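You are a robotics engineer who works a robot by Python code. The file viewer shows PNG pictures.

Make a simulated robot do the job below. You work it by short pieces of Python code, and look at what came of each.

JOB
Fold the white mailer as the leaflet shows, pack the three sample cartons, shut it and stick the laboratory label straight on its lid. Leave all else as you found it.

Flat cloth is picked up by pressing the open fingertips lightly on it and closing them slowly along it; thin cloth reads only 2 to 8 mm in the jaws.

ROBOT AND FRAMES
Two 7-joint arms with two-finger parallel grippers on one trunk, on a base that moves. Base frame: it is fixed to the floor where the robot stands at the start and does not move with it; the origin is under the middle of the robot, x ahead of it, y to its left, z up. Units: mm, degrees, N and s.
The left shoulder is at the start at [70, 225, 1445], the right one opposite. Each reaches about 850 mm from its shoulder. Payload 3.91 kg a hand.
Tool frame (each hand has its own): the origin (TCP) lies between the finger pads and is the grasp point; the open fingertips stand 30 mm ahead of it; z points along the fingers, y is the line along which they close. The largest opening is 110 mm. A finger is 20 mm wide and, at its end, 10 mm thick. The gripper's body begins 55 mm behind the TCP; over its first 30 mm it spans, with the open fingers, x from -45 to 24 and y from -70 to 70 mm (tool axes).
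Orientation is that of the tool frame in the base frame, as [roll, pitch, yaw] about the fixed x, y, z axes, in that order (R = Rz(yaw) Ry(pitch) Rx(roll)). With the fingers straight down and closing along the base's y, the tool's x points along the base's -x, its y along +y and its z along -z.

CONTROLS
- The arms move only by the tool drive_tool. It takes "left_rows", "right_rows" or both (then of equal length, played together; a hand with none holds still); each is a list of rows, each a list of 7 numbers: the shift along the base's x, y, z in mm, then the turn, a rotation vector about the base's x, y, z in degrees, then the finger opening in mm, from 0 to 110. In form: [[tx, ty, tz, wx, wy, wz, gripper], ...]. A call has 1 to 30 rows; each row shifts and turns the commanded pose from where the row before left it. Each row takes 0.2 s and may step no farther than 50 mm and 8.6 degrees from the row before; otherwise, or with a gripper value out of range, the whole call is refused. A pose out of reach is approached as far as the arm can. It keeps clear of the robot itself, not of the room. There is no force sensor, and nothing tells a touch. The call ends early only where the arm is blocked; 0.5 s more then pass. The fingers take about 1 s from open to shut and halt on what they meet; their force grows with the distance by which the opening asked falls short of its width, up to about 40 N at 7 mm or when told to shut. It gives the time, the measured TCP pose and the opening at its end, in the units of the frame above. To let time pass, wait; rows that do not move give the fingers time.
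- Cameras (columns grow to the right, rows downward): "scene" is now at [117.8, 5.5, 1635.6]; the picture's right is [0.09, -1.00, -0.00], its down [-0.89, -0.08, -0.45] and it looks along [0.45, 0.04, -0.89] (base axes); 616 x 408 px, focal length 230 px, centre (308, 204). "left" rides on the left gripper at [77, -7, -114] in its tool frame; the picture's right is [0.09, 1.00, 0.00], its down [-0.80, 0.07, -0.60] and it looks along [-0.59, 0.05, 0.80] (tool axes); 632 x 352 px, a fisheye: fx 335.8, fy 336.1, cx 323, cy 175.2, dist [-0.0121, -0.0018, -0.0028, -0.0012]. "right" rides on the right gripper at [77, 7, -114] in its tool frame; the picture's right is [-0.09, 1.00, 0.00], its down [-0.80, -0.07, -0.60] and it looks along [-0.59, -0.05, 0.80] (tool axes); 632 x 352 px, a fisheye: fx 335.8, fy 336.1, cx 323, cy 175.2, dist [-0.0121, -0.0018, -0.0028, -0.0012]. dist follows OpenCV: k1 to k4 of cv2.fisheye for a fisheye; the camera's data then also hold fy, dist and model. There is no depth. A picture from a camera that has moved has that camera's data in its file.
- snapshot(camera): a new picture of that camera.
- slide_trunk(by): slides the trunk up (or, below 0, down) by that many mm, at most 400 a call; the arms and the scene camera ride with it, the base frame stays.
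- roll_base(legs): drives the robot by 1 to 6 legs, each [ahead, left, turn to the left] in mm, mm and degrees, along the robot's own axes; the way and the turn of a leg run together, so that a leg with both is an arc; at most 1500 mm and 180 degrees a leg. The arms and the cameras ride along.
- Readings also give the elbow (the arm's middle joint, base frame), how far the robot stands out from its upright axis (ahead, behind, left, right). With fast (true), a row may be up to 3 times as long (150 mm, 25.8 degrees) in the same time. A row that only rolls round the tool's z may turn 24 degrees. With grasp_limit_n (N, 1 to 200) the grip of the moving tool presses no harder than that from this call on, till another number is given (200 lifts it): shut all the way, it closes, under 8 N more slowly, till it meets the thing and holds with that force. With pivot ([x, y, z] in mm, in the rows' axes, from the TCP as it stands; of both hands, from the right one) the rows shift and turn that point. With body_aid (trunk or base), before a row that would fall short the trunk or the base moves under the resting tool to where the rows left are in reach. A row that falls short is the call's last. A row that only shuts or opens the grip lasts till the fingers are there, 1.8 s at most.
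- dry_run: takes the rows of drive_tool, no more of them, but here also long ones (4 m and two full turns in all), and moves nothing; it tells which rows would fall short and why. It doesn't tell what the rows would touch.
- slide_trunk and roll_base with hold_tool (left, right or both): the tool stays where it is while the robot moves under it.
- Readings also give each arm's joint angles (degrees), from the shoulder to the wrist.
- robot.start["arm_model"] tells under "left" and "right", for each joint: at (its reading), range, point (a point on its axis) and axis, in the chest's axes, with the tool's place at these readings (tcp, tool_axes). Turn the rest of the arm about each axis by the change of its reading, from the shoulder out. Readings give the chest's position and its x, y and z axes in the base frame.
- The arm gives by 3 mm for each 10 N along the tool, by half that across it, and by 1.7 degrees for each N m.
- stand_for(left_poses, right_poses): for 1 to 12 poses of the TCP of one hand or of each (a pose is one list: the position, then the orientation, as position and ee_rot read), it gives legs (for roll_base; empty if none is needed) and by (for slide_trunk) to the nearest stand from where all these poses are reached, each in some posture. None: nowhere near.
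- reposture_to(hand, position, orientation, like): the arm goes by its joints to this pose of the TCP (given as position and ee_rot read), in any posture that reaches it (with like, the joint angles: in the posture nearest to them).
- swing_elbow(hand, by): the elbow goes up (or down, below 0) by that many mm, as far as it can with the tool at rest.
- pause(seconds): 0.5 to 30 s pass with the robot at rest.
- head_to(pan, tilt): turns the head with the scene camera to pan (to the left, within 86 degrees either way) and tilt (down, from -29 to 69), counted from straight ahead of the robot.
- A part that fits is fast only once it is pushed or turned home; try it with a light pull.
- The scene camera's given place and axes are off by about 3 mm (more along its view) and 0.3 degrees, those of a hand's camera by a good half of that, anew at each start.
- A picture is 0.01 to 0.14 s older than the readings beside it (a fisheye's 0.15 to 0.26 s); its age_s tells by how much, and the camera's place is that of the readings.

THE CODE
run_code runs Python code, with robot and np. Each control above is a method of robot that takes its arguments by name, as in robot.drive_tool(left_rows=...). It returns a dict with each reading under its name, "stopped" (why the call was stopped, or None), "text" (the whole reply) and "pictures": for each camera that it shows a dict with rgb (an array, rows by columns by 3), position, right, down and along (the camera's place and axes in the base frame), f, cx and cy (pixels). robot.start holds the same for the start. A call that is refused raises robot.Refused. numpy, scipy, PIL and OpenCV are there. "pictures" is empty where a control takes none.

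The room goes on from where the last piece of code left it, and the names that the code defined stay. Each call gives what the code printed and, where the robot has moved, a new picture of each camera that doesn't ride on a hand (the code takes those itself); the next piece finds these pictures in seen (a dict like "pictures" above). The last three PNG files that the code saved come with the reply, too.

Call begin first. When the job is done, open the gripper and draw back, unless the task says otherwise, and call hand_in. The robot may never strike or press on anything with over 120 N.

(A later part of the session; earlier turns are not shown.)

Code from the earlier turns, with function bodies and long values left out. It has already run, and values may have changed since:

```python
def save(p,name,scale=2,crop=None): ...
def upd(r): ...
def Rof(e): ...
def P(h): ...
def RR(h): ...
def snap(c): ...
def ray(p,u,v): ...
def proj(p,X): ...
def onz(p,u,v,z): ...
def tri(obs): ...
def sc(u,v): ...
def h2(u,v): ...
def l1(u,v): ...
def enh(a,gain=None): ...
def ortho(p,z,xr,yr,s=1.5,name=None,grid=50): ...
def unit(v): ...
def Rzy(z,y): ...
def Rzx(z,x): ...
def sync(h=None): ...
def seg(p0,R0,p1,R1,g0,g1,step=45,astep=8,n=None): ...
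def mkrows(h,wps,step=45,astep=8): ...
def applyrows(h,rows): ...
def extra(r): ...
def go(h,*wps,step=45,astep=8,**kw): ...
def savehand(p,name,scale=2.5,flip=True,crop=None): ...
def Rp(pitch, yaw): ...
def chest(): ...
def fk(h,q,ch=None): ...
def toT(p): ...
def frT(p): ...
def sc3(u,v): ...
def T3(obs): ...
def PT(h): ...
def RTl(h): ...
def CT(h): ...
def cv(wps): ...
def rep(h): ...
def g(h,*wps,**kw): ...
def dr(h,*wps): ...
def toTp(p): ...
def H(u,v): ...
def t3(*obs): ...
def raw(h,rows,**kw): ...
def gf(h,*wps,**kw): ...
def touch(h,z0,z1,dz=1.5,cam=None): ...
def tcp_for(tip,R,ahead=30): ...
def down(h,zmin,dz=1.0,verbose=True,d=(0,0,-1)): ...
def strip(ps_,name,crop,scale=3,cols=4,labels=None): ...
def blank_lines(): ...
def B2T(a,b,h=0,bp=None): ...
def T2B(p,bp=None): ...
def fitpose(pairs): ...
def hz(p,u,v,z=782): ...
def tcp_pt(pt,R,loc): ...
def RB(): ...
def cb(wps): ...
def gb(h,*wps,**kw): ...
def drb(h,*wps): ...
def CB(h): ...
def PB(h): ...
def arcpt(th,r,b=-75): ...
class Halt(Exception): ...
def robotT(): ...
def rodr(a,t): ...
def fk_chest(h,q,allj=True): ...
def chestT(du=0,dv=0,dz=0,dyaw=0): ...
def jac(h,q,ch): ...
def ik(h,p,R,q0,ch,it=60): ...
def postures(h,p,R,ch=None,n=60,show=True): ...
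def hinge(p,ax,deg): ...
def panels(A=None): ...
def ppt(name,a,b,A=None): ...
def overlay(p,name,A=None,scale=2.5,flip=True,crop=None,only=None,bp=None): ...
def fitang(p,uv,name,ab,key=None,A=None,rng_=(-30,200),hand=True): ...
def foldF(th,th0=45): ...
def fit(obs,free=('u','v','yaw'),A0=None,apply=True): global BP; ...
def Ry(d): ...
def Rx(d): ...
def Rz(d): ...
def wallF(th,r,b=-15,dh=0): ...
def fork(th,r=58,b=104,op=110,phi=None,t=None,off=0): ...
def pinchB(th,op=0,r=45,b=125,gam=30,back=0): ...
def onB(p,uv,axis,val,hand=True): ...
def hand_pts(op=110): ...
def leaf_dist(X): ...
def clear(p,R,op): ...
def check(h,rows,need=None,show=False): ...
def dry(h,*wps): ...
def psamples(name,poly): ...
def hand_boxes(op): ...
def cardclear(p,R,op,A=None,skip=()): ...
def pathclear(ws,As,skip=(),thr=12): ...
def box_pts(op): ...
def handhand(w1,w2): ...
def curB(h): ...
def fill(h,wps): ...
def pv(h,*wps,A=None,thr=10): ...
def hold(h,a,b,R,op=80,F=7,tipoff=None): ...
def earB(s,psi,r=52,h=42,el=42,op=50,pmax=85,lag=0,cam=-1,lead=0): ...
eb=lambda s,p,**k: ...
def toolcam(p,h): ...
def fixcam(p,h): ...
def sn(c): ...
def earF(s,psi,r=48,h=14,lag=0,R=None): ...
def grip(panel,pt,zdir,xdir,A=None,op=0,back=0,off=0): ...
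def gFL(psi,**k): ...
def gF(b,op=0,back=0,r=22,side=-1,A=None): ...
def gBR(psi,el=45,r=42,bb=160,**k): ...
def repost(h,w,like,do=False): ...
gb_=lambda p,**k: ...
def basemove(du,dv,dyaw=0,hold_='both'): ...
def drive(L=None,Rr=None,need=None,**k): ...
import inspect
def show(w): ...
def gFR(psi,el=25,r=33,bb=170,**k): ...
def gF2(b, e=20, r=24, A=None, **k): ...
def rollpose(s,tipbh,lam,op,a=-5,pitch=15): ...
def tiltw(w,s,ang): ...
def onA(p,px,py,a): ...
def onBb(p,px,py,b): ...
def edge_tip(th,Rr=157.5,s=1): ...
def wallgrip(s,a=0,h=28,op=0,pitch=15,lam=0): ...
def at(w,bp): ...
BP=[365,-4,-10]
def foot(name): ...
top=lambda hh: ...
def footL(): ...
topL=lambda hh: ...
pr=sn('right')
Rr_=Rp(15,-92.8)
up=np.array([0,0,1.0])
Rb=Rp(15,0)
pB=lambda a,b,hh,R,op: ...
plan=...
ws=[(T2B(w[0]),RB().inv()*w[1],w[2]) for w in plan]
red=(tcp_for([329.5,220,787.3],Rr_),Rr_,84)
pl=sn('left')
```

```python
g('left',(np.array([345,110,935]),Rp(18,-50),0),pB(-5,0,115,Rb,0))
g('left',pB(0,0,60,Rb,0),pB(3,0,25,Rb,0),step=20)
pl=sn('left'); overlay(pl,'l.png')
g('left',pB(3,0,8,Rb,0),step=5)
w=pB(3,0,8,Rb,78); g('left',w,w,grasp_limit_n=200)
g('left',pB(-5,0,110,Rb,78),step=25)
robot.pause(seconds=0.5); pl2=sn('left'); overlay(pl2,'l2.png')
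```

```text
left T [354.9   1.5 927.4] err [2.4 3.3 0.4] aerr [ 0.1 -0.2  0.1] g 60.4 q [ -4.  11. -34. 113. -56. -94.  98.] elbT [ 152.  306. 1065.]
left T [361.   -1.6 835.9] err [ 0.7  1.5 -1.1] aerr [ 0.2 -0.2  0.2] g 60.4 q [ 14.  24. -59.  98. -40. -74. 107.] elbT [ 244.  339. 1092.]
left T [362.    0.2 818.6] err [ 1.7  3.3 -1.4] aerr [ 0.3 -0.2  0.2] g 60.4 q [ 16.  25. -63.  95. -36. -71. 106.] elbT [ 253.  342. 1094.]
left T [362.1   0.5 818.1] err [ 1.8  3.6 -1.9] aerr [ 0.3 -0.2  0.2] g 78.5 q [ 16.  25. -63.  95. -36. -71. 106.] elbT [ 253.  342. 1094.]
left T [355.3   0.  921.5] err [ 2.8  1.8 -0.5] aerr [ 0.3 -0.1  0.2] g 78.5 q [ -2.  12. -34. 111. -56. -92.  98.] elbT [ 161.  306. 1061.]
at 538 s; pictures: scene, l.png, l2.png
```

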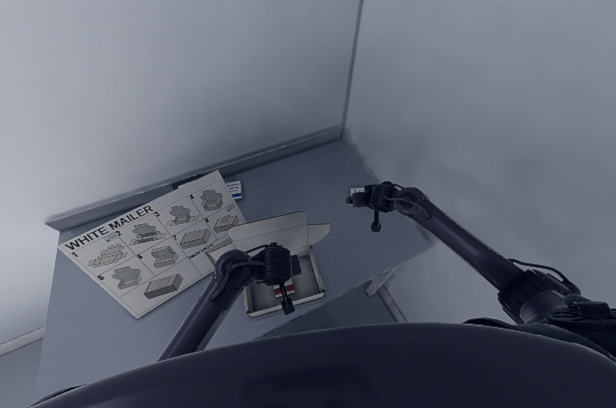

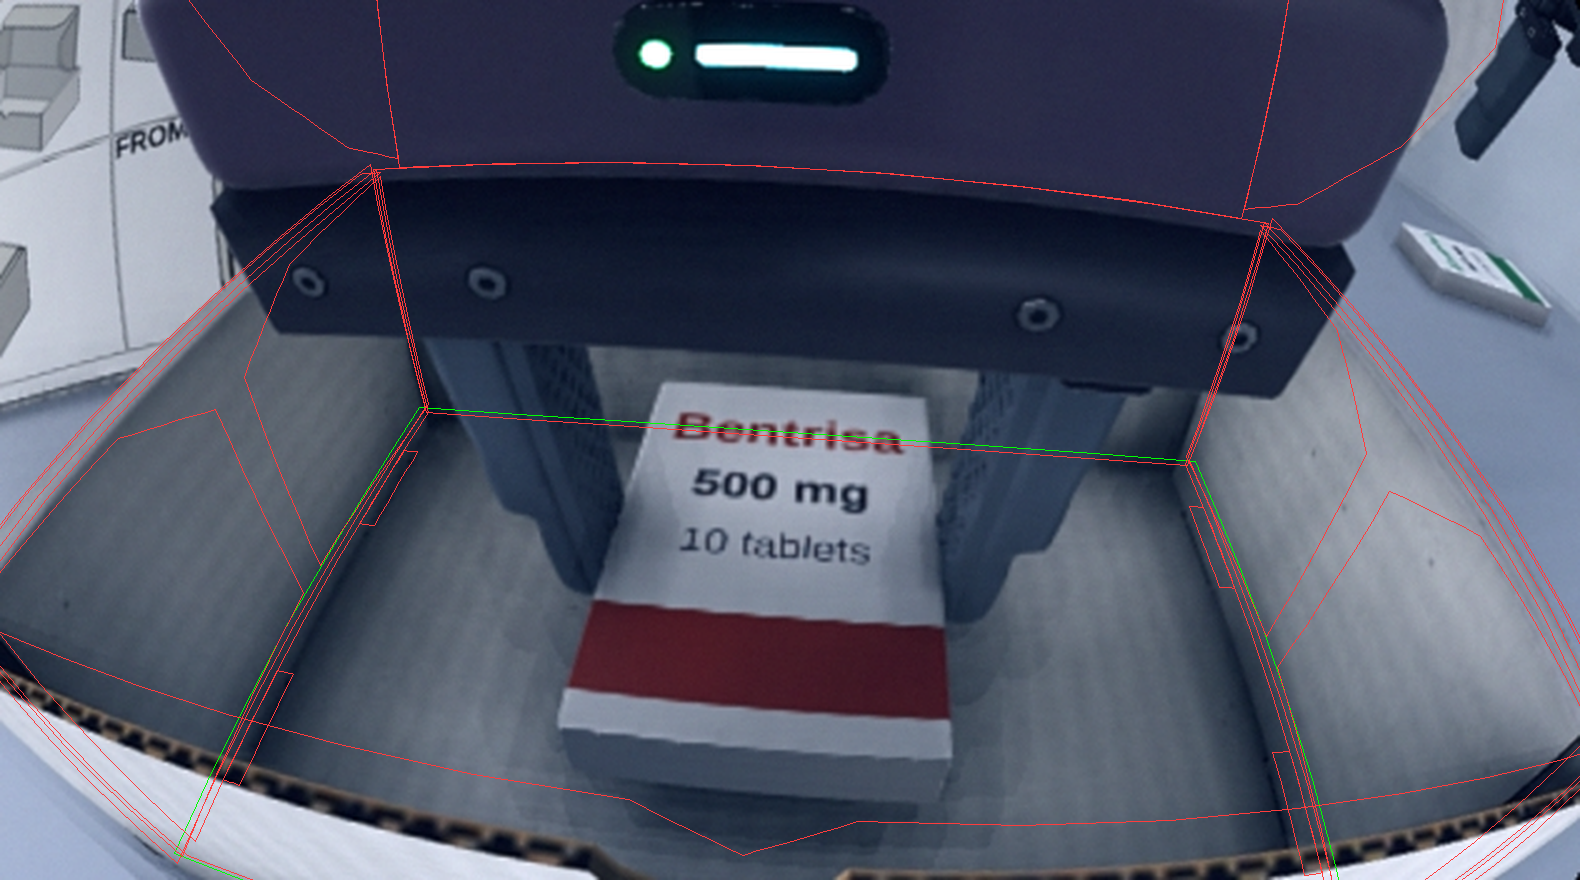

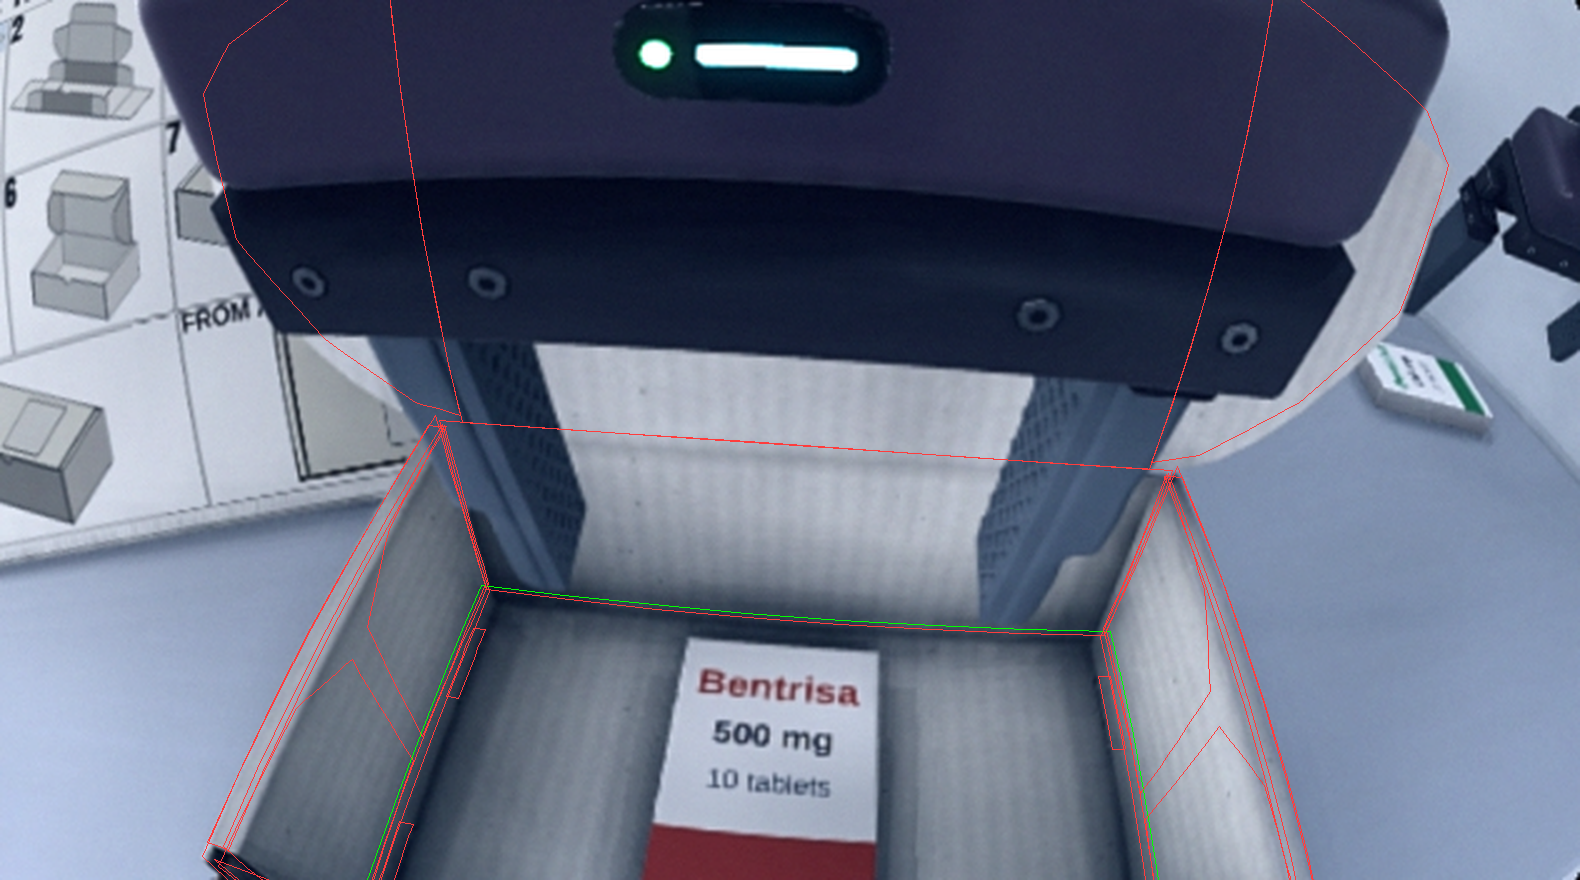

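```python
g('left',(np.array([330,130,945]),Rp(22,-20),60),(np.array([320,280,950]),Rp(28,-25),60))
for pit in (25,30,35):
    Rg=Rp(pit,-21); d=np.array([np.cos(np.radians(-21)),np.sin(np.radians(-21)),0])
    grn=(tcp_for(np.array([562.8,-434.2,788])+5*d,Rg),Rg,110); Rb2=Rp(pit,0)
    plan=[(grn[0]+45*up,Rg,110),grn,(grn[0]+60*up-20*d,Rg,110),(np.array([380,-260,930]),Rp(pit,-15),110),pB(-15,-100,125,Rb2,110),pB(-10,0,115,Rb2,110),pB(5,0,70,Rb2,110),pB(12,0,22,Rb2,110)]
    print(pit); dr('right',*plan)
    ws=[(T2B(w[0]),RB().inv()*w[1],w[2]) for w in plan]; pathclear(fill('right',ws),[None]*200,thr=15)
```

```text
left T [324.5 283.7 948.7] err [ 4.5  3.7 -1.3] aerr [0.1 0.1 0.4] g 60.4 q [-15. 102. -66. 140.  23. -35.  73.] elbT [ 242.  541. 1399.]
25
right {'wall': 88, 'back': 313, 'leaf': 132, 'table': 75, 'tips': 4}
every row is in reach 
{('f+', 'DR'): (3, 25)}
30
right {'wall': 91, 'back': 314, 'leaf': 133, 'table': 69, 'tips': 3}
every row is in reach 
{('f+', 'DR'): (2, 25)}
35
right {'wall': 92, 'back': 314, 'leaf': 133, 'table': 56, 'tips': 3}
every row is in reach 
{('f+', 'DR'): (0, 25), ('body', 'F'): (15, 45)}
at 541 s; pictures: scene
```

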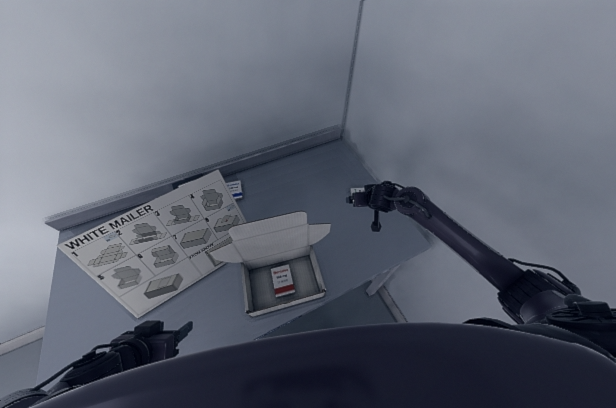

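```python
pit=25; Rg=Rp(pit,-21); Rb2=Rp(pit,0)
grn=(tcp_for(np.array([562.8,-434.2,787])+3*d,Rg),Rg,110)
g('right',(grn[0]+40*up,Rg,110)); robot.pause(seconds=0.5)
pr=sn('right'); savehand(pr,'r.png')
```

```text
right T [ 552.7 -427.5  853.8] err [-1.   3.3 -0.4] aerr [-0.1 -0.1 -0. ] g 109.7 q [ 39.  26. -33.  46. -36. -39.  58.] elbT [ 153. -339. 1155.]
at 542 s; pictures: scene, r.png
```

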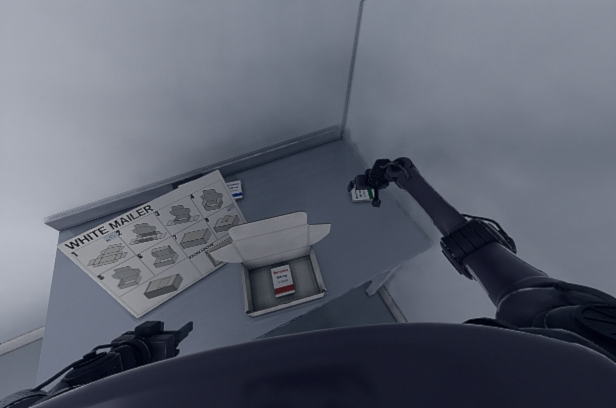

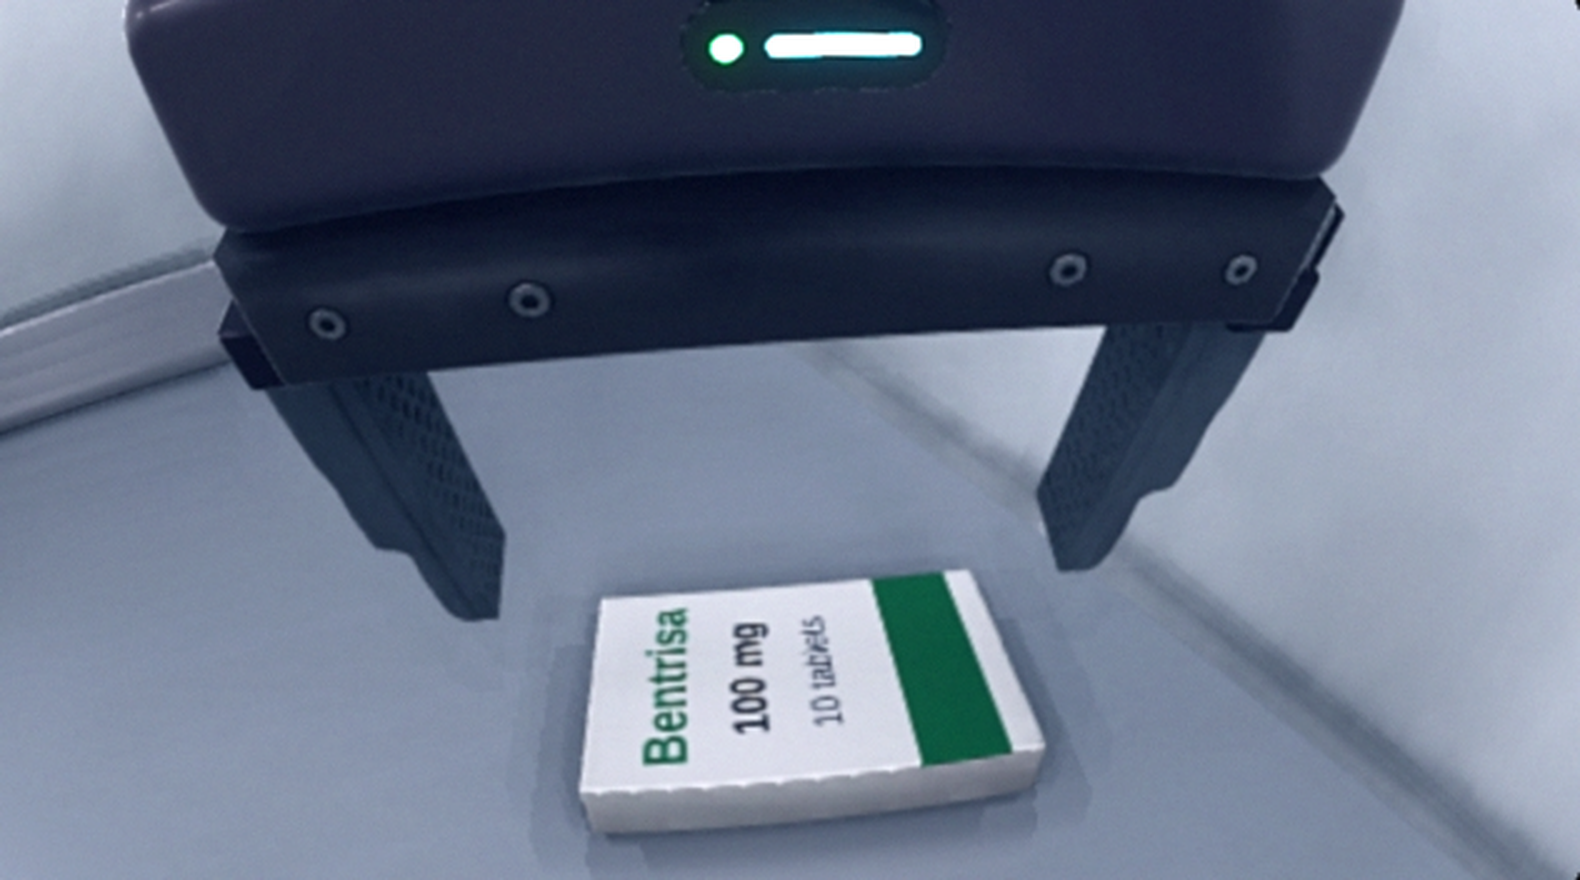

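```python
C=np.array([hz(pr,*q,795.5) for q in [(601,599),(968,569),(1047,747),(580,794)]]); print(C.round(1),C.mean(0), np.round(hz(pr,592,834,780.5),1))
e=(C[0]+C[1]-C[2]-C[3]); yaw=np.degrees(np.arctan2(e[1],e[0])); print(yaw)
c=C.mean(0); grn=(tcp_for(np.array([c[0]+1,c[1]-2.5,787])+3*d,Rg),Rg,110)
g('right',(grn[0]+15*up,Rg,110),step=12); g('right',grn,step=5,need=dict(tips=1))
g('right',(grn[0],Rg,0),grasp_limit_n=14,need=dict(tips=1))
g('right',(grn[0]+25*up,Rg,0),step=8,need=dict(tips=1))
g('right',(grn[0]+70*up-30*d,Rg,0))
pr=sn('right'); savehand(pr,'r.png')
```

```text
[[ 606.5 -401.3  795.5]
 [ 574.9 -485.9  795.5]
 [ 519.2 -465.1  795.5]
 [ 550.8 -380.4  795.5]] [ 562.9 -433.2  795.5] [ 551.9 -380.3  780.5]
-20.503929106182195
right T [ 554.5 -433.   829.6] err [-0.3 -0.7  0.4] aerr [-0.4  0.   0. ] g 109.7 q [ 41.  23. -35.  38. -32. -35.  54.] elbT [ 165. -330. 1154.]
right T [ 552.9 -431.9  814.2] err [-1.9  0.3  0. ] aerr [-0.4  0.   0. ] g 109.7 q [ 41.  21. -35.  33. -30. -32.  52.] elbT [ 173. -324. 1158.]
right T [ 552.9 -431.7  814.3] err [-1.9  0.5  0.1] aerr [-0.2  0.1  0.1] g 91.8 q [ 42.  21. -35.  32. -30. -32.  52.] elbT [ 175. -323. 1159.]
right T [ 553.3 -431.2  839.3] err [-1.5  1.   0.1] aerr [-0.2  0.1  0.1] g 91.9 q [ 40.  24. -34.  41. -34. -36.  55.] elbT [ 162. -339. 1156.]
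right T [ 527.6 -421.3  884.5] err [0.8 0.2 0.3] aerr [-0.2  0.1  0.1] g 91.9 q [ 33.  31. -30.  61. -43. -44.  66.] elbT [ 117. -356. 1150.]
at 550 s; pictures: scene, r.png
```

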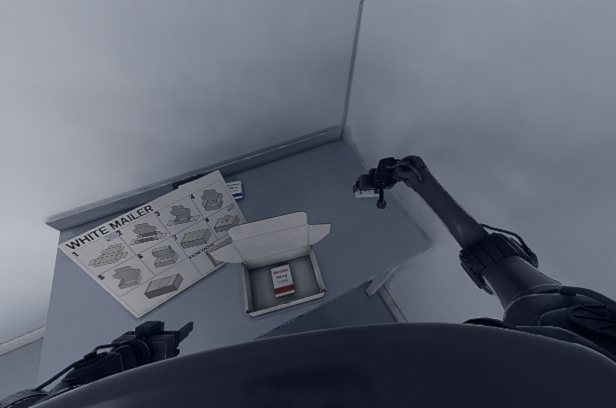

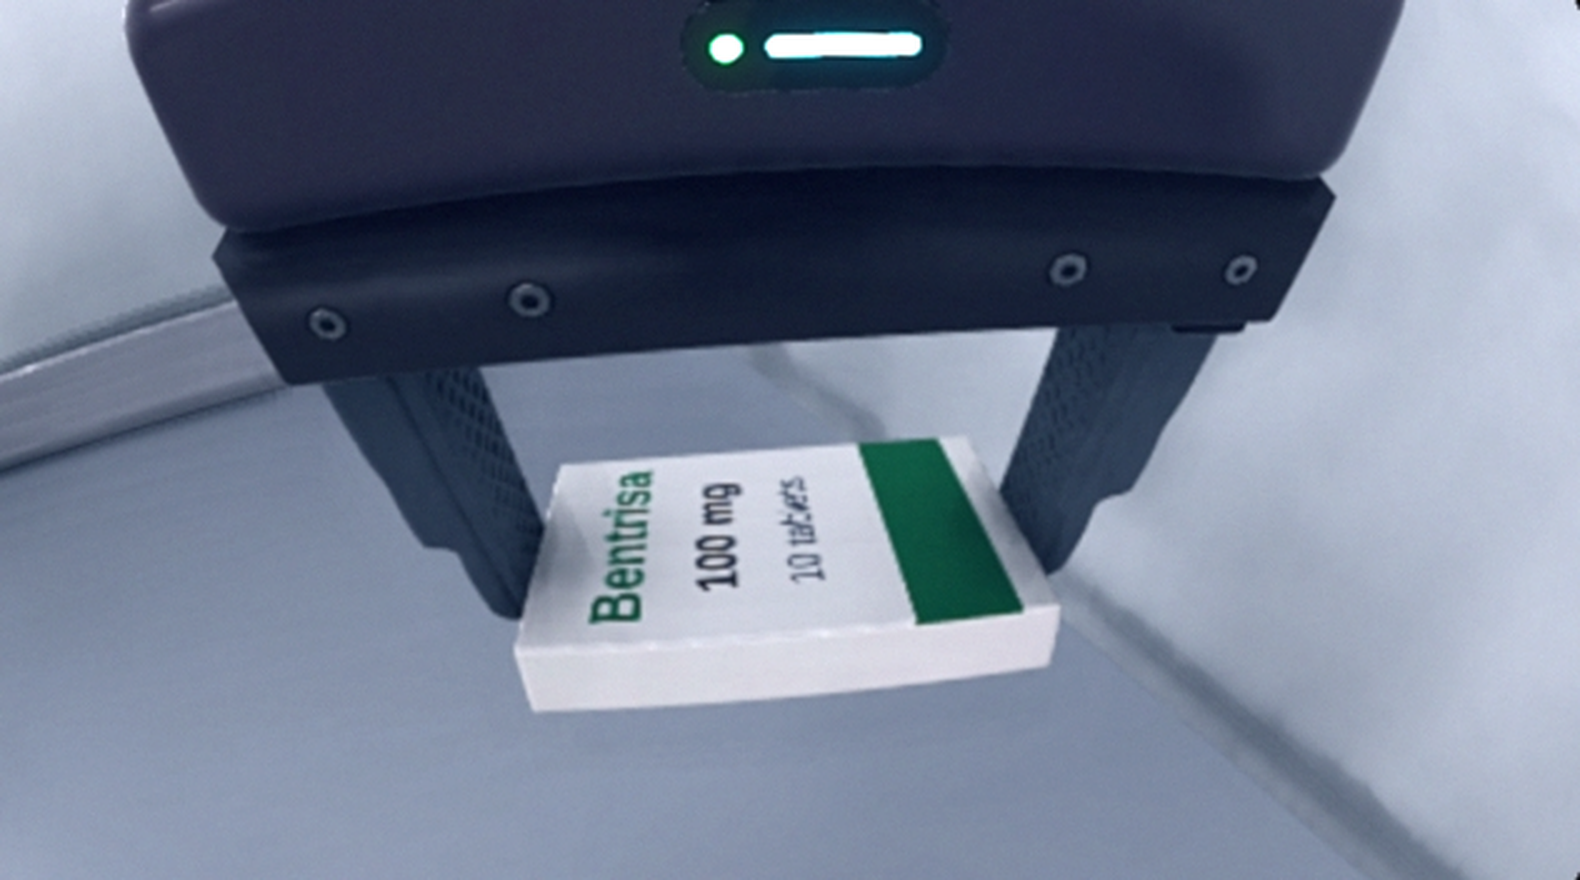

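```python
plan=[(np.array([400,-340,910]),Rp(pit,-18),0),(np.array([320,-240,930]),Rp(pit,-15),0),pB(-20,-100,120,Rb2,0),pB(-10,2,112,Rb2,0),pB(5,3,70,Rb2,0),pB(10,3,34,Rb2,0)]
dr('right',*plan); ws=[(T2B(w[0]),RB().inv()*w[1],95) for w in plan]; pathclear(fill('right',ws),[None]*200,thr=30)
g('right',*plan[:4]); g('right',*plan[4:],step=20)
g('right',pB(10,3,21.5,Rb2,0),step=4)
w=pB(10,3,21.5,Rb2,110); g('right',w,w,grasp_limit_n=200)
g('right',pB(5,3,70,Rb2,110),pB(-10,0,115,Rb2,110),step=25)
robot.pause(seconds=0.5); pr=sn('right'); overlay(pr,'r.png')
```

```text
right {'wall': 118, 'back': 399, 'leaf': 156, 'table': 104, 'tips': 33}
every row is in reach 
{('f+', 'base'): (30, 33), ('f-', 'base'): (30, 33)}
right T [341.7  -2.4 921.3] err [-1.3 -4.3 -0.9] aerr [0.  0.1 0. ] g 91.9 q [ 19.  23. -71. 111. -20. -84.  87.] elbT [  75. -295. 1094.]
right T [360.8  -3.5 844. ] err [-2.1 -3.  -0.2] aerr [-0.1 -0.1 -0. ] g 91.9 q [ 28.  21. -83.  96. -17. -72.  94.] elbT [ 113. -296. 1108.]
right T [362.3  -1.7 831.1] err [-0.5 -1.2 -0.6] aerr [-0.1 -0.1 -0. ] g 91.9 q [ 28.  20. -85.  94. -15. -70.  94.] elbT [ 121. -291. 1106.]
right T [361.3  -2.1 831.4] err [-1.5 -1.5 -0.3] aerr [-0.2  0.1 -0.2] g 109.7 q [ 28.  20. -85.  93. -15. -70.  94.] elbT [ 121. -291. 1106.]
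right T [340.   -2.7 924.5] err [-2.6 -2.6 -0.7] aerr [-0.2  0.1  0. ] g 109.7 q [ 18.  23. -70. 111. -24. -85.  89.] elbT [  77. -293. 1096.]
at 560 s; pictures: scene, r.png
```

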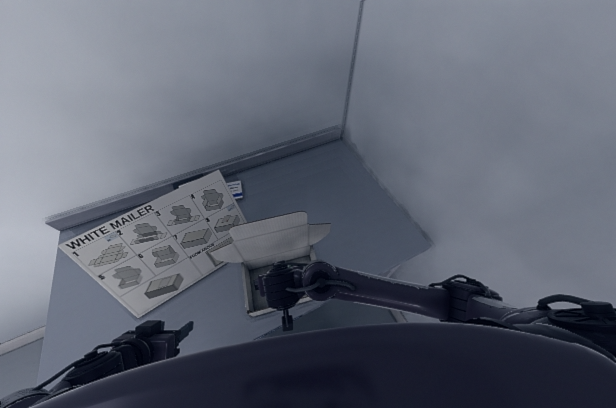

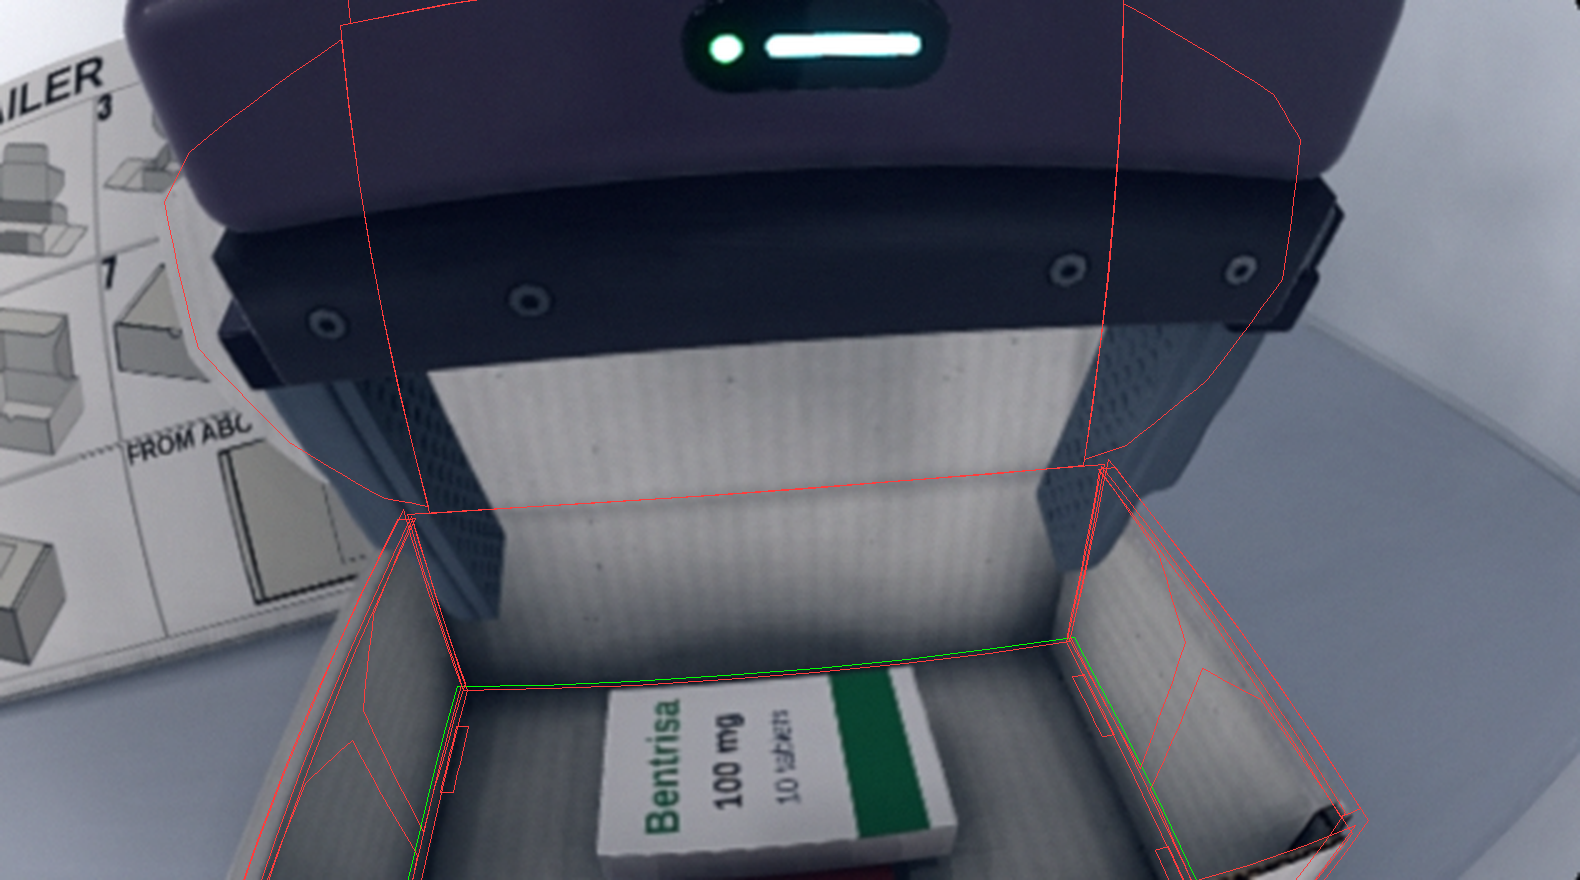

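```python
wr=[pB(-20,-100,125,Rb2,60),(np.array([320,-240,940]),Rp(25,30),60),(np.array([330,-280,940]),Rp(30,100),60)]
wl=[(np.array([320,300,930]),Rp(30,-100),60)]
dr('right',*wr); dr('left',*wl)
g('right',*wr); g('left',*wl); robot.pause(seconds=0.5)
pr=sn('right'); savehand(pr,'r.png'); pl=sn('left'); savehand(pl,'l.png')
```

```text
right {'wall': 138, 'back': 522, 'leaf': 213, 'table': 189, 'tips': 118}
every row is in reach 
left {'wall': 807, 'back': 532, 'leaf': 155, 'table': 185, 'tips': 120}
every row is in reach 
right T [ 327.8 -281.   940.3] err [-2.2 -1.   0.3] aerr [ 0.4 -0.  -0.1] g 59.8 q [ 41.  55. -56.  88. -82.   5.  -4.] elbT [  69. -435. 1230.]
left T [323.7 302.6 929.8] err [ 3.7  2.6 -0.2] aerr [-0.4 -0.3  0. ] g 60.4 q [-19. 106. -45. 122. -12.  13.  25.] elbT [ 259.  533. 1416.]
at 567 s; pictures: scene, r.png, l.png
```

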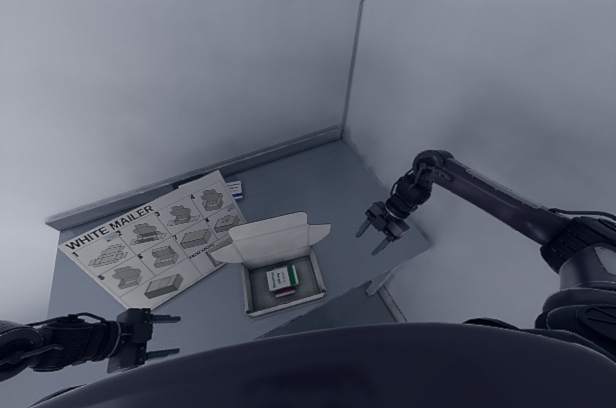

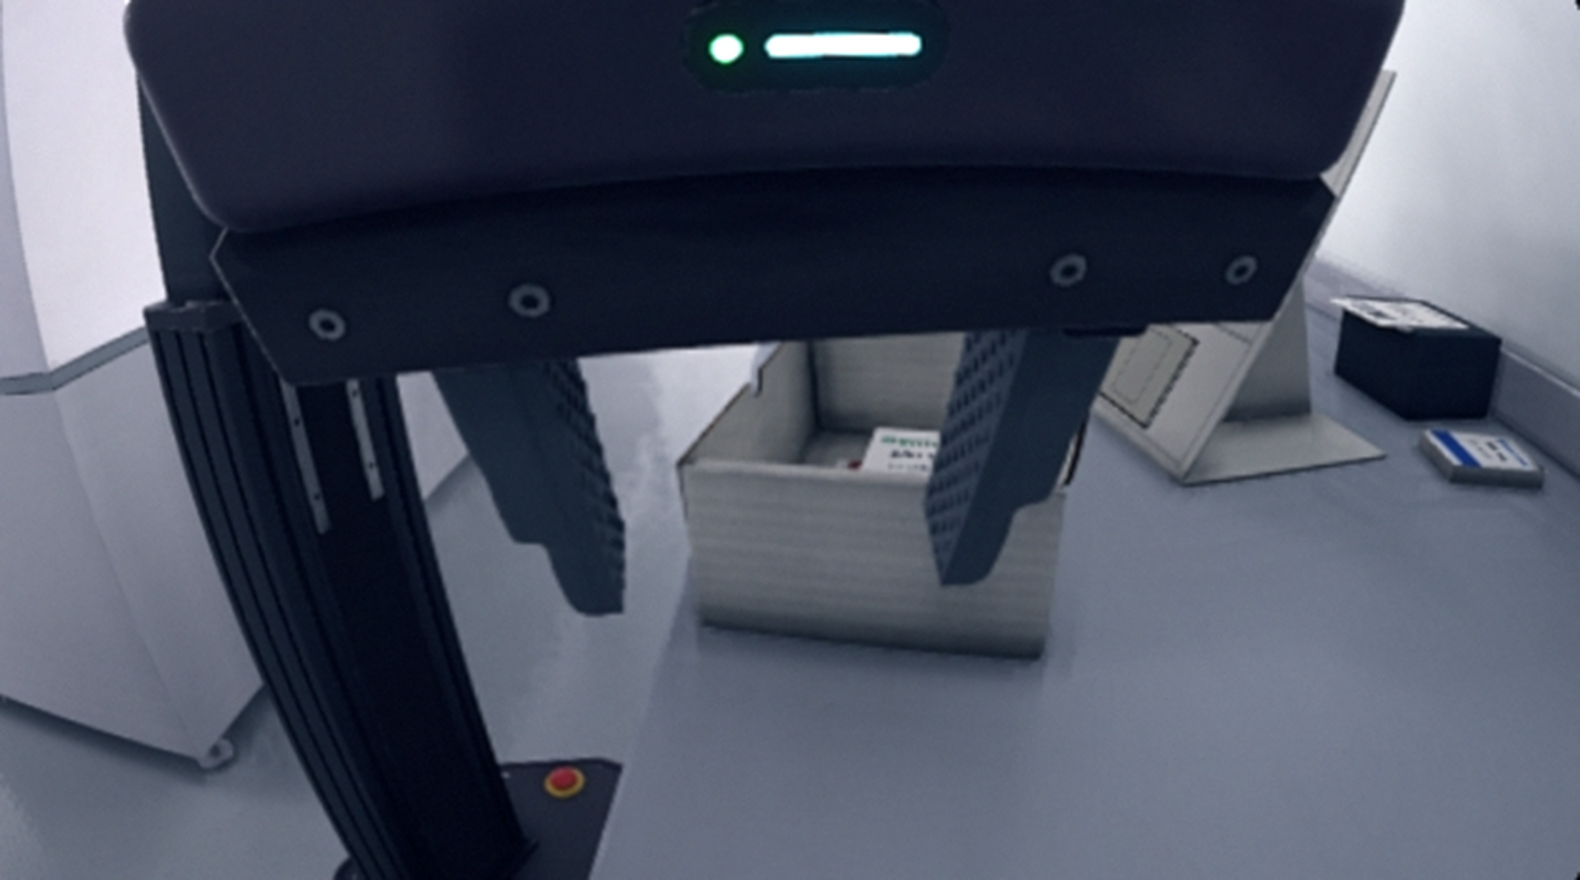

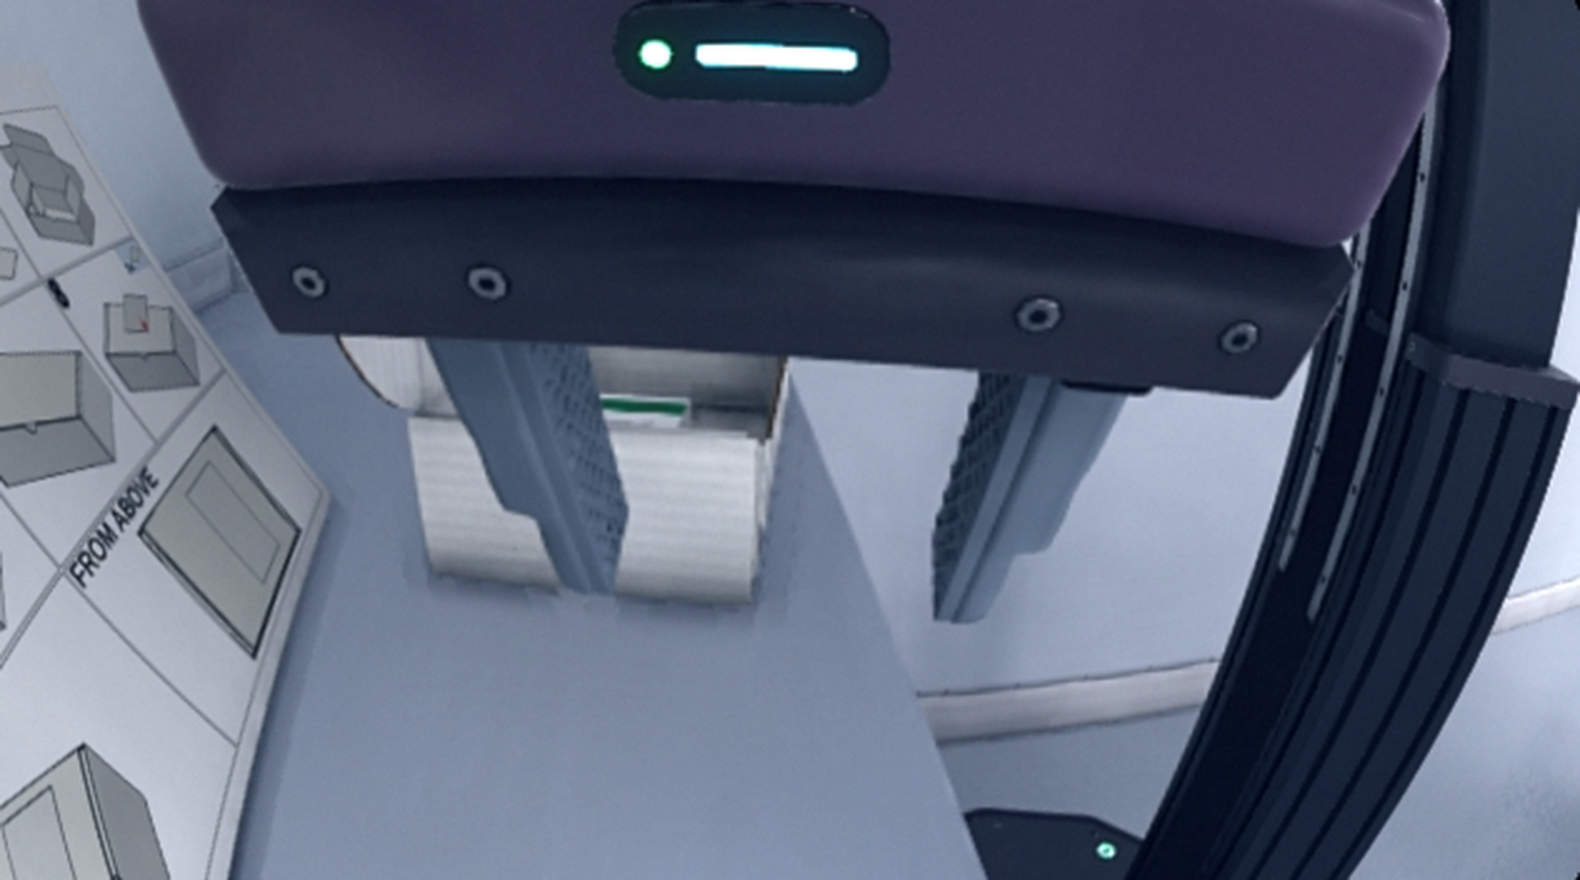

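```python
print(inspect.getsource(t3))
def tri2(p1,q1,p2,q2):
    c1,d1=ray(p1,*H(*q1)); c2,d2=ray(p2,*H(*q2)); A=np.stack([d1,-d2],1); t=np.linalg.lstsq(A,c2-c1,rcond=None)[0]
    a=c1+t[0]*d1; b=c2+t[1]*d2; return ((a+b)/2).round(1), round(float(np.linalg.norm(a-b)),1)
print(tri2(pr,(322,530),pl,(1283,570)),tri2(pr,(378,497),pl,(1313,618)))
print('blue',[np.round(hz(pr,*q,795.5)[:2],1).tolist() for q in [(1421,432),(1510,433),(1543,470),(1452,468)]],np.round(hz(pr,1453,483,780.5)),np.round(hz(pr,1542,488,780.5)))
print('plate',np.round(hz(pr,1388,455,782)),np.round(hz(pr,1185,484,782)), 'disp',np.round(hz(pr,1405,419,780.5)),np.round(hz(pr,1488,416,780.5)))
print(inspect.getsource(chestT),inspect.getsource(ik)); print(robotT())
```

```text
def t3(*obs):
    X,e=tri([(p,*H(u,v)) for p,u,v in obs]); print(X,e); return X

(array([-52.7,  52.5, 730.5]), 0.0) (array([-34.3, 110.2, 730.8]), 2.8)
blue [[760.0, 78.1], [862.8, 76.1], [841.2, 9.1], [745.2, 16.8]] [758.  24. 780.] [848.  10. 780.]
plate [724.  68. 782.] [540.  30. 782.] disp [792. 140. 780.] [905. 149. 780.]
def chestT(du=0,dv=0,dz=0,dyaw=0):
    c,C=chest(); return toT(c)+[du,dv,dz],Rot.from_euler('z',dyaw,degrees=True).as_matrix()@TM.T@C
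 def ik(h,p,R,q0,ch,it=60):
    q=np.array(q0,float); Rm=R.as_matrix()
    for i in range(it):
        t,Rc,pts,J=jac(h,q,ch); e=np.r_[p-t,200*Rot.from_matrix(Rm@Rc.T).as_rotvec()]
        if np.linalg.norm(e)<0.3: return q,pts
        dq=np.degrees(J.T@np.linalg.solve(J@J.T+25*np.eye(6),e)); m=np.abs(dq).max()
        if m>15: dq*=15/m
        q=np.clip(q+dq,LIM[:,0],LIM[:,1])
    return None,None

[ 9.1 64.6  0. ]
at 567 s; pictures: none, as the robot has not moved
```

```python
wr=[(np.array([400,-330,950]),Rp(30,40),60),(np.array([540,-330,930]),Rp(30,10),60)]
dr('right',*wr); g('right',*wr)
basemove(0,0,31.5,hold_='both')
basemove(160,10,0,hold_='both')
```

```text
right {'wall': 120, 'back': 365, 'leaf': 325, 'table': 185, 'tips': 120}
every row is in reach 
right T [ 537.9 -328.7  929.5] err [-2.1  1.3 -0.5] aerr [ 0.  -0.1 -0.2] g 59.8 q [ 41.  41. -50.  74. -49. -25.  65.] elbT [ 117. -395. 1190.]
[] [ 9.3 64.1  0. ] 14.2
left T [323.1 300.  928.2] err [ 3.1  0.  -1.8] aerr [-0.1 -0.1 -0. ] g 60.4 q [ 26.  46. -42.  99. -84. -10.   7.] elbT [  75.  524. 1169.]
right T [ 537.2 -334.   930. ] err [-2.8 -4.   0. ] aerr [ 0.2  0.1 -0.1] g 59.8 q [  0.  95. -48. 100. -13.  -8.  99.] elbT [ 219. -424. 1368.]
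[] [171.6  76.5   0. ] 14.7
left T [324.2 300.6 929.7] err [ 4.2  0.6 -0.3] aerr [-0.2 -0.1  0.2] g 60.4 q [ -4.  71. -37. 127. -62. -10.   8.] elbT [ 120.  585. 1250.]
right T [ 536.9 -331.9  929.9] err [-3.1 -1.9 -0.1] aerr [ 0.1  0.1 -0.1] g 59.8 q [ -9. 110. -74. 118.  23. -12.  96.] elbT [ 384. -401. 1444.]
at 578 s; pictures: scene
```

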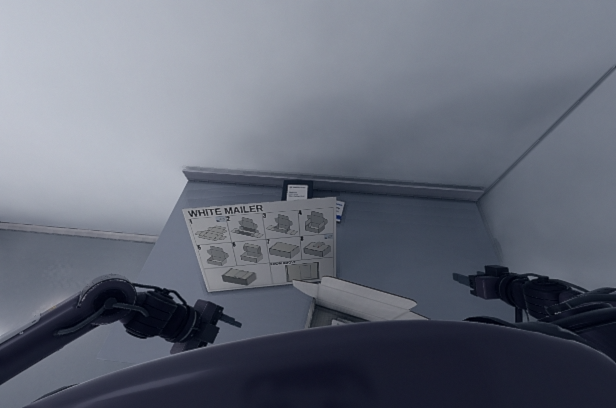

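```python
Rbl=Rp(30,82)
blu=(tcp_for([800,45,788],Rbl),Rbl,110)
wr=[(np.array([660,-260,920]),Rp(30,45),110),(np.array([770,-120,900]),Rp(30,80),110),(blu[0]+[-3,-25,55],Rbl,110),blu]
dr('right',*wr)
o=postures('right',blu[0],Rbl,n=30)
```

```text
right {'wall': 185, 'back': 43, 'leaf': 79, 'table': 69, 'tips': 4}
every row is in reach 
[ 46.  16. -30.  20. -58. -17. -11.] elb [ 526. -141. 1172.]
[ 49.  18. -48.  21. -57.  -4.   0.] elb [ 533. -145. 1181.]
[ 40.  13.  -5.  24. -55. -37. -26.] elb [ 507. -137. 1150.]
[ 53.  22. -75.  30. -49.  13.  21.] elb [ 541. -161. 1194.]
[ 34.   5.  19.  33. -45. -56. -46.] elb [ 478. -112. 1125.]
[ 32.  -1.  30.  39. -33. -64. -62.] elb [ 463.  -86. 1116.]
[  66.   25. -122.   43.  -18.   29.   61.] elb [ 564. -172. 1238.]
[ 33. -10.  40.  45.  -7. -71. -92.] elb [ 454.  -46. 1120.]
[  36.  -12.   45.   44.   11.  -70. -111.] elb [ 461.  -30. 1131.]
[  42.  -14.   53.   40.   28.  -67. -130.] elb [ 478.  -21. 1149.]
[ 62.  -1. 117.  20.  58. -17. 172.] elb [ 549.  -75. 1212.]
at 578 s; pictures: scene
```

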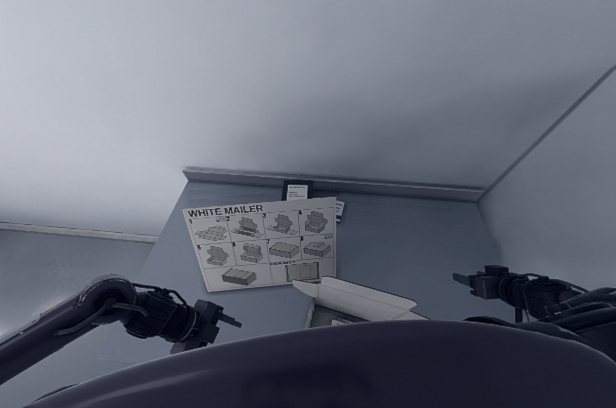

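```python
g('right',wr[0]); g('right',wr[1]); g('right',wr[2],step=25)
robot.pause(seconds=0.5); pr=sn('right'); savehand(pr,'r.png')
```

```text
right T [ 656.5 -259.   921.3] err [-3.5  1.   1.3] aerr [ 0.1  0.3 -0.2] g 109.8 q [ -4.  95. -46. 102. -12.   8.  69.] elbT [ 386. -408. 1373.]
right T [ 767.8 -120.1  899. ] err [-2.2 -0.1 -1. ] aerr [ 0.2  0.3 -0.2] g 109.8 q [ 37.  53. -48.  65. -63.   4.  20.] elbT [ 476. -315. 1216.]
right T [794.3   6.4 867.2] err [-0.6  1.3 -1.8] aerr [ 0.   0.3 -0.1] g 109.8 q [ 46.  34. -54.  51. -60.  -3.  19.] elbT [ 520. -226. 1189.]
at 585 s; pictures: scene, r.png
```

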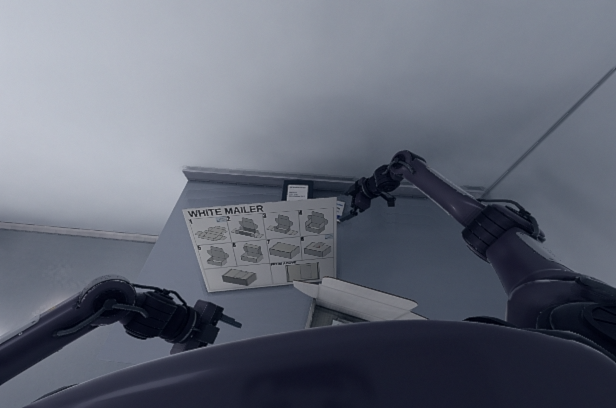

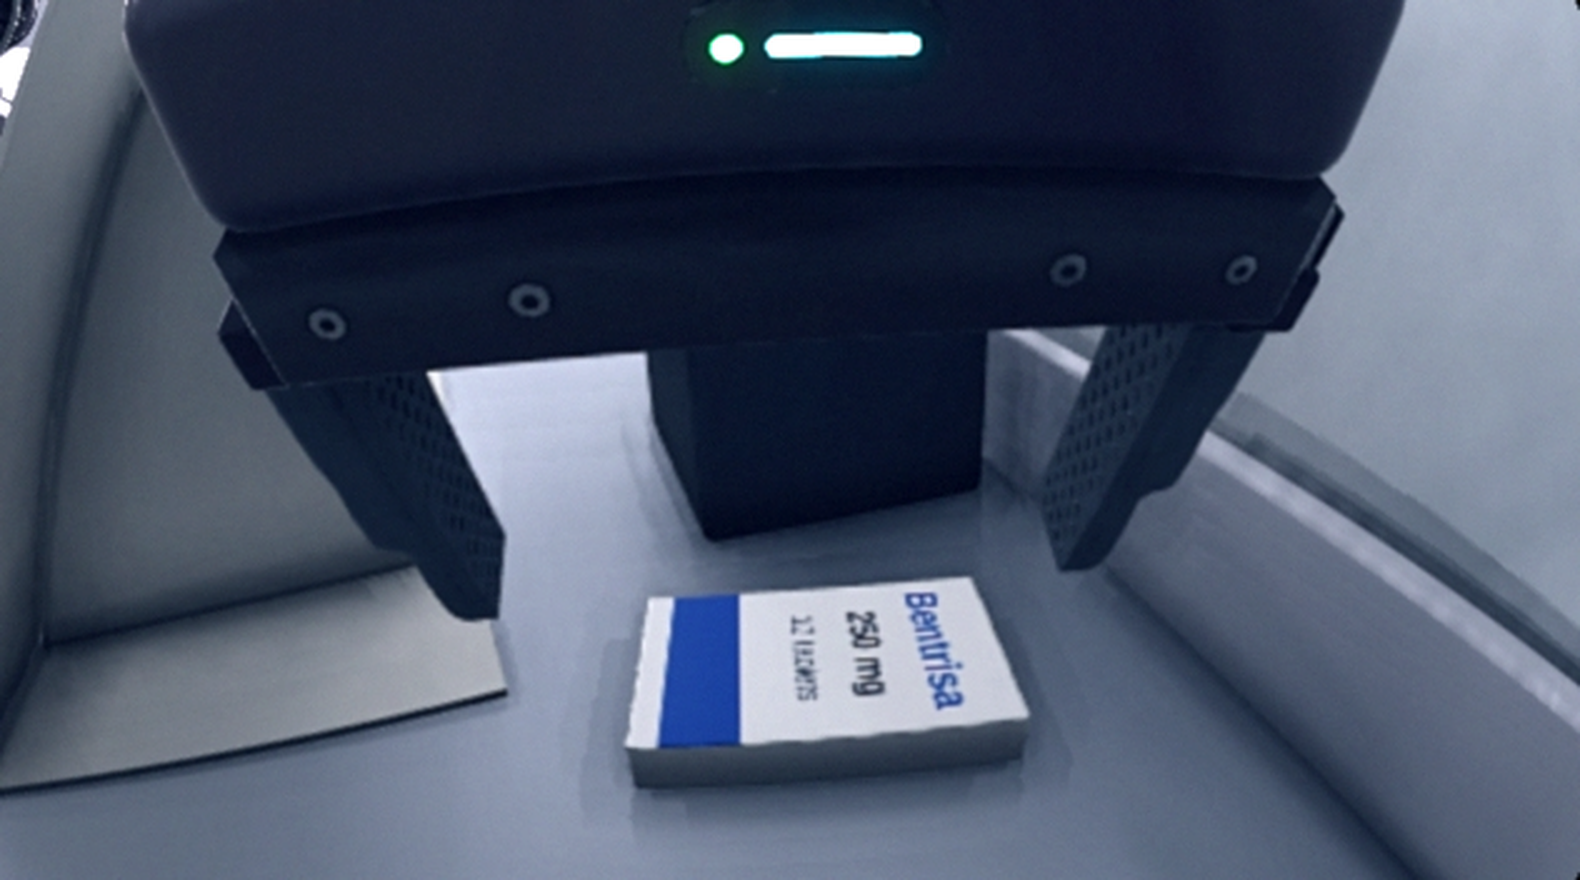

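```python
C=np.array([hz(pr,*q,795.5) for q in [(648,597),(970,577),(1029,716),(625,748)]]); print(C.round(1),C.mean(0), np.round(hz(pr,635,786,780.5),1),np.round(hz(pr,1022,757,780.5),1))
e=(C[0]+C[1]-C[2]-C[3]); e2=(C[1]+C[2]-C[0]-C[3]); yaw=(np.degrees(np.arctan2(e[1],e[0]))+np.degrees(np.arctan2(e2[1],e2[0]))+90)/2; print(yaw)
print('plate corner',np.round(hz(pr,507,690,782),1),'disp',np.round(hz(pr,706,540,780.5),1),np.round(hz(pr,980,488,780.5),1))
Rbl=Rp(30,yaw); d2=np.array([np.cos(np.radians(yaw)),np.sin(np.radians(yaw)),0]); c=C.mean(0)
blu=(tcp_for(np.array([c[0]+0.5,c[1]-1,788.7])+4*d2,Rbl),Rbl,110)
dr('right',(blu[0]+25*up,Rbl,110),blu)
```

```text
[[768.8  87.  795.5]
 [859.2  69.7 795.5]
 [848.3  10.6 795.5]
 [757.7  26.8 795.5]] [808.5  48.5 795.5] [757.9  28.8 780.5] [849.2  11.8 780.5]
79.55013738603645
plate corner [725.6  70.4 782. ] disp [792.2 140.1 780.5] [899.3 146.4 780.5]
right {'wall': 455, 'back': 34, 'leaf': 79, 'table': 70, 'tips': 4}
every row is in reach
at 585 s; pictures: scene
```

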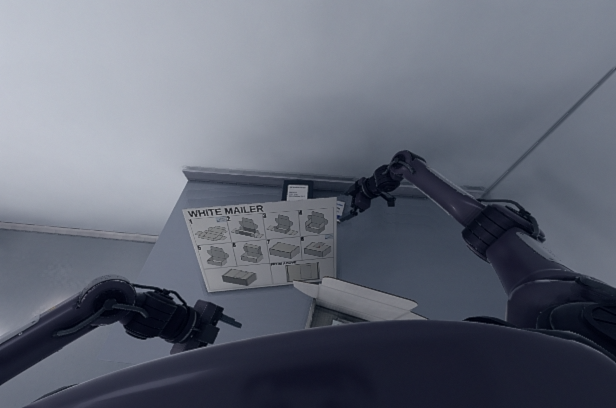

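```python
print('backsplash foot',np.round(hz(pr,1105,568,780.5),1),np.round(hz(pr,1410,872,780.5),1))
g('right',(blu[0]+25*up,Rbl,110),step=15); g('right',blu,step=6,need=dict(tips=1))
pr=sn('right'); savehand(pr,'r.png')
g('right',(blu[0],Rbl,0),grasp_limit_n=14,need=dict(tips=1))
g('right',(blu[0]+25*up,Rbl,0),step=8,need=dict(tips=1))
g('right',(np.array([775,-110,890]),Rbl,0),step=30)
pr2=sn('right'); savehand(pr2,'r2.png')
```

```text
backsplash foot [914.6  79.4 780.5] [917.3 -65.4 780.5]
right T [803.4  36.1 840.6] err [-3.6 -0.6  0.9] aerr [0.2 0.4 0. ] g 109.8 q [ 48.  26. -56.  40. -56.  -2.  17.] elbT [ 530. -185. 1182.]
right T [805.6  35.  813.9] err [-1.4 -1.7 -0.8] aerr [0.2 0.4 0. ] g 109.8 q [ 49.  21. -58.  28. -53.   2.  12.] elbT [ 537. -158. 1181.]
right T [804.8  35.5 815.5] err [-2.2 -1.3  0.8] aerr [0.  0.1 0.1] g 91.9 q [ 49.  22. -58.  30. -53.   1.  13.] elbT [ 535. -160. 1180.]
right T [803.6  34.4 838.6] err [-3.4 -2.3 -1.1] aerr [-0.1  0.2  0.2] g 91.8 q [ 47.  26. -56.  40. -55.  -3.  17.] elbT [ 528. -189. 1180.]
right T [ 772.3 -109.9  890.7] err [-2.7  0.1  0.7] aerr [0.  0.2 0.1] g 91.8 q [ 37.  50. -47.  63. -62.   3.  19.] elbT [ 483. -305. 1212.]
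at 594 s; pictures: scene, r.png, r2.png
```

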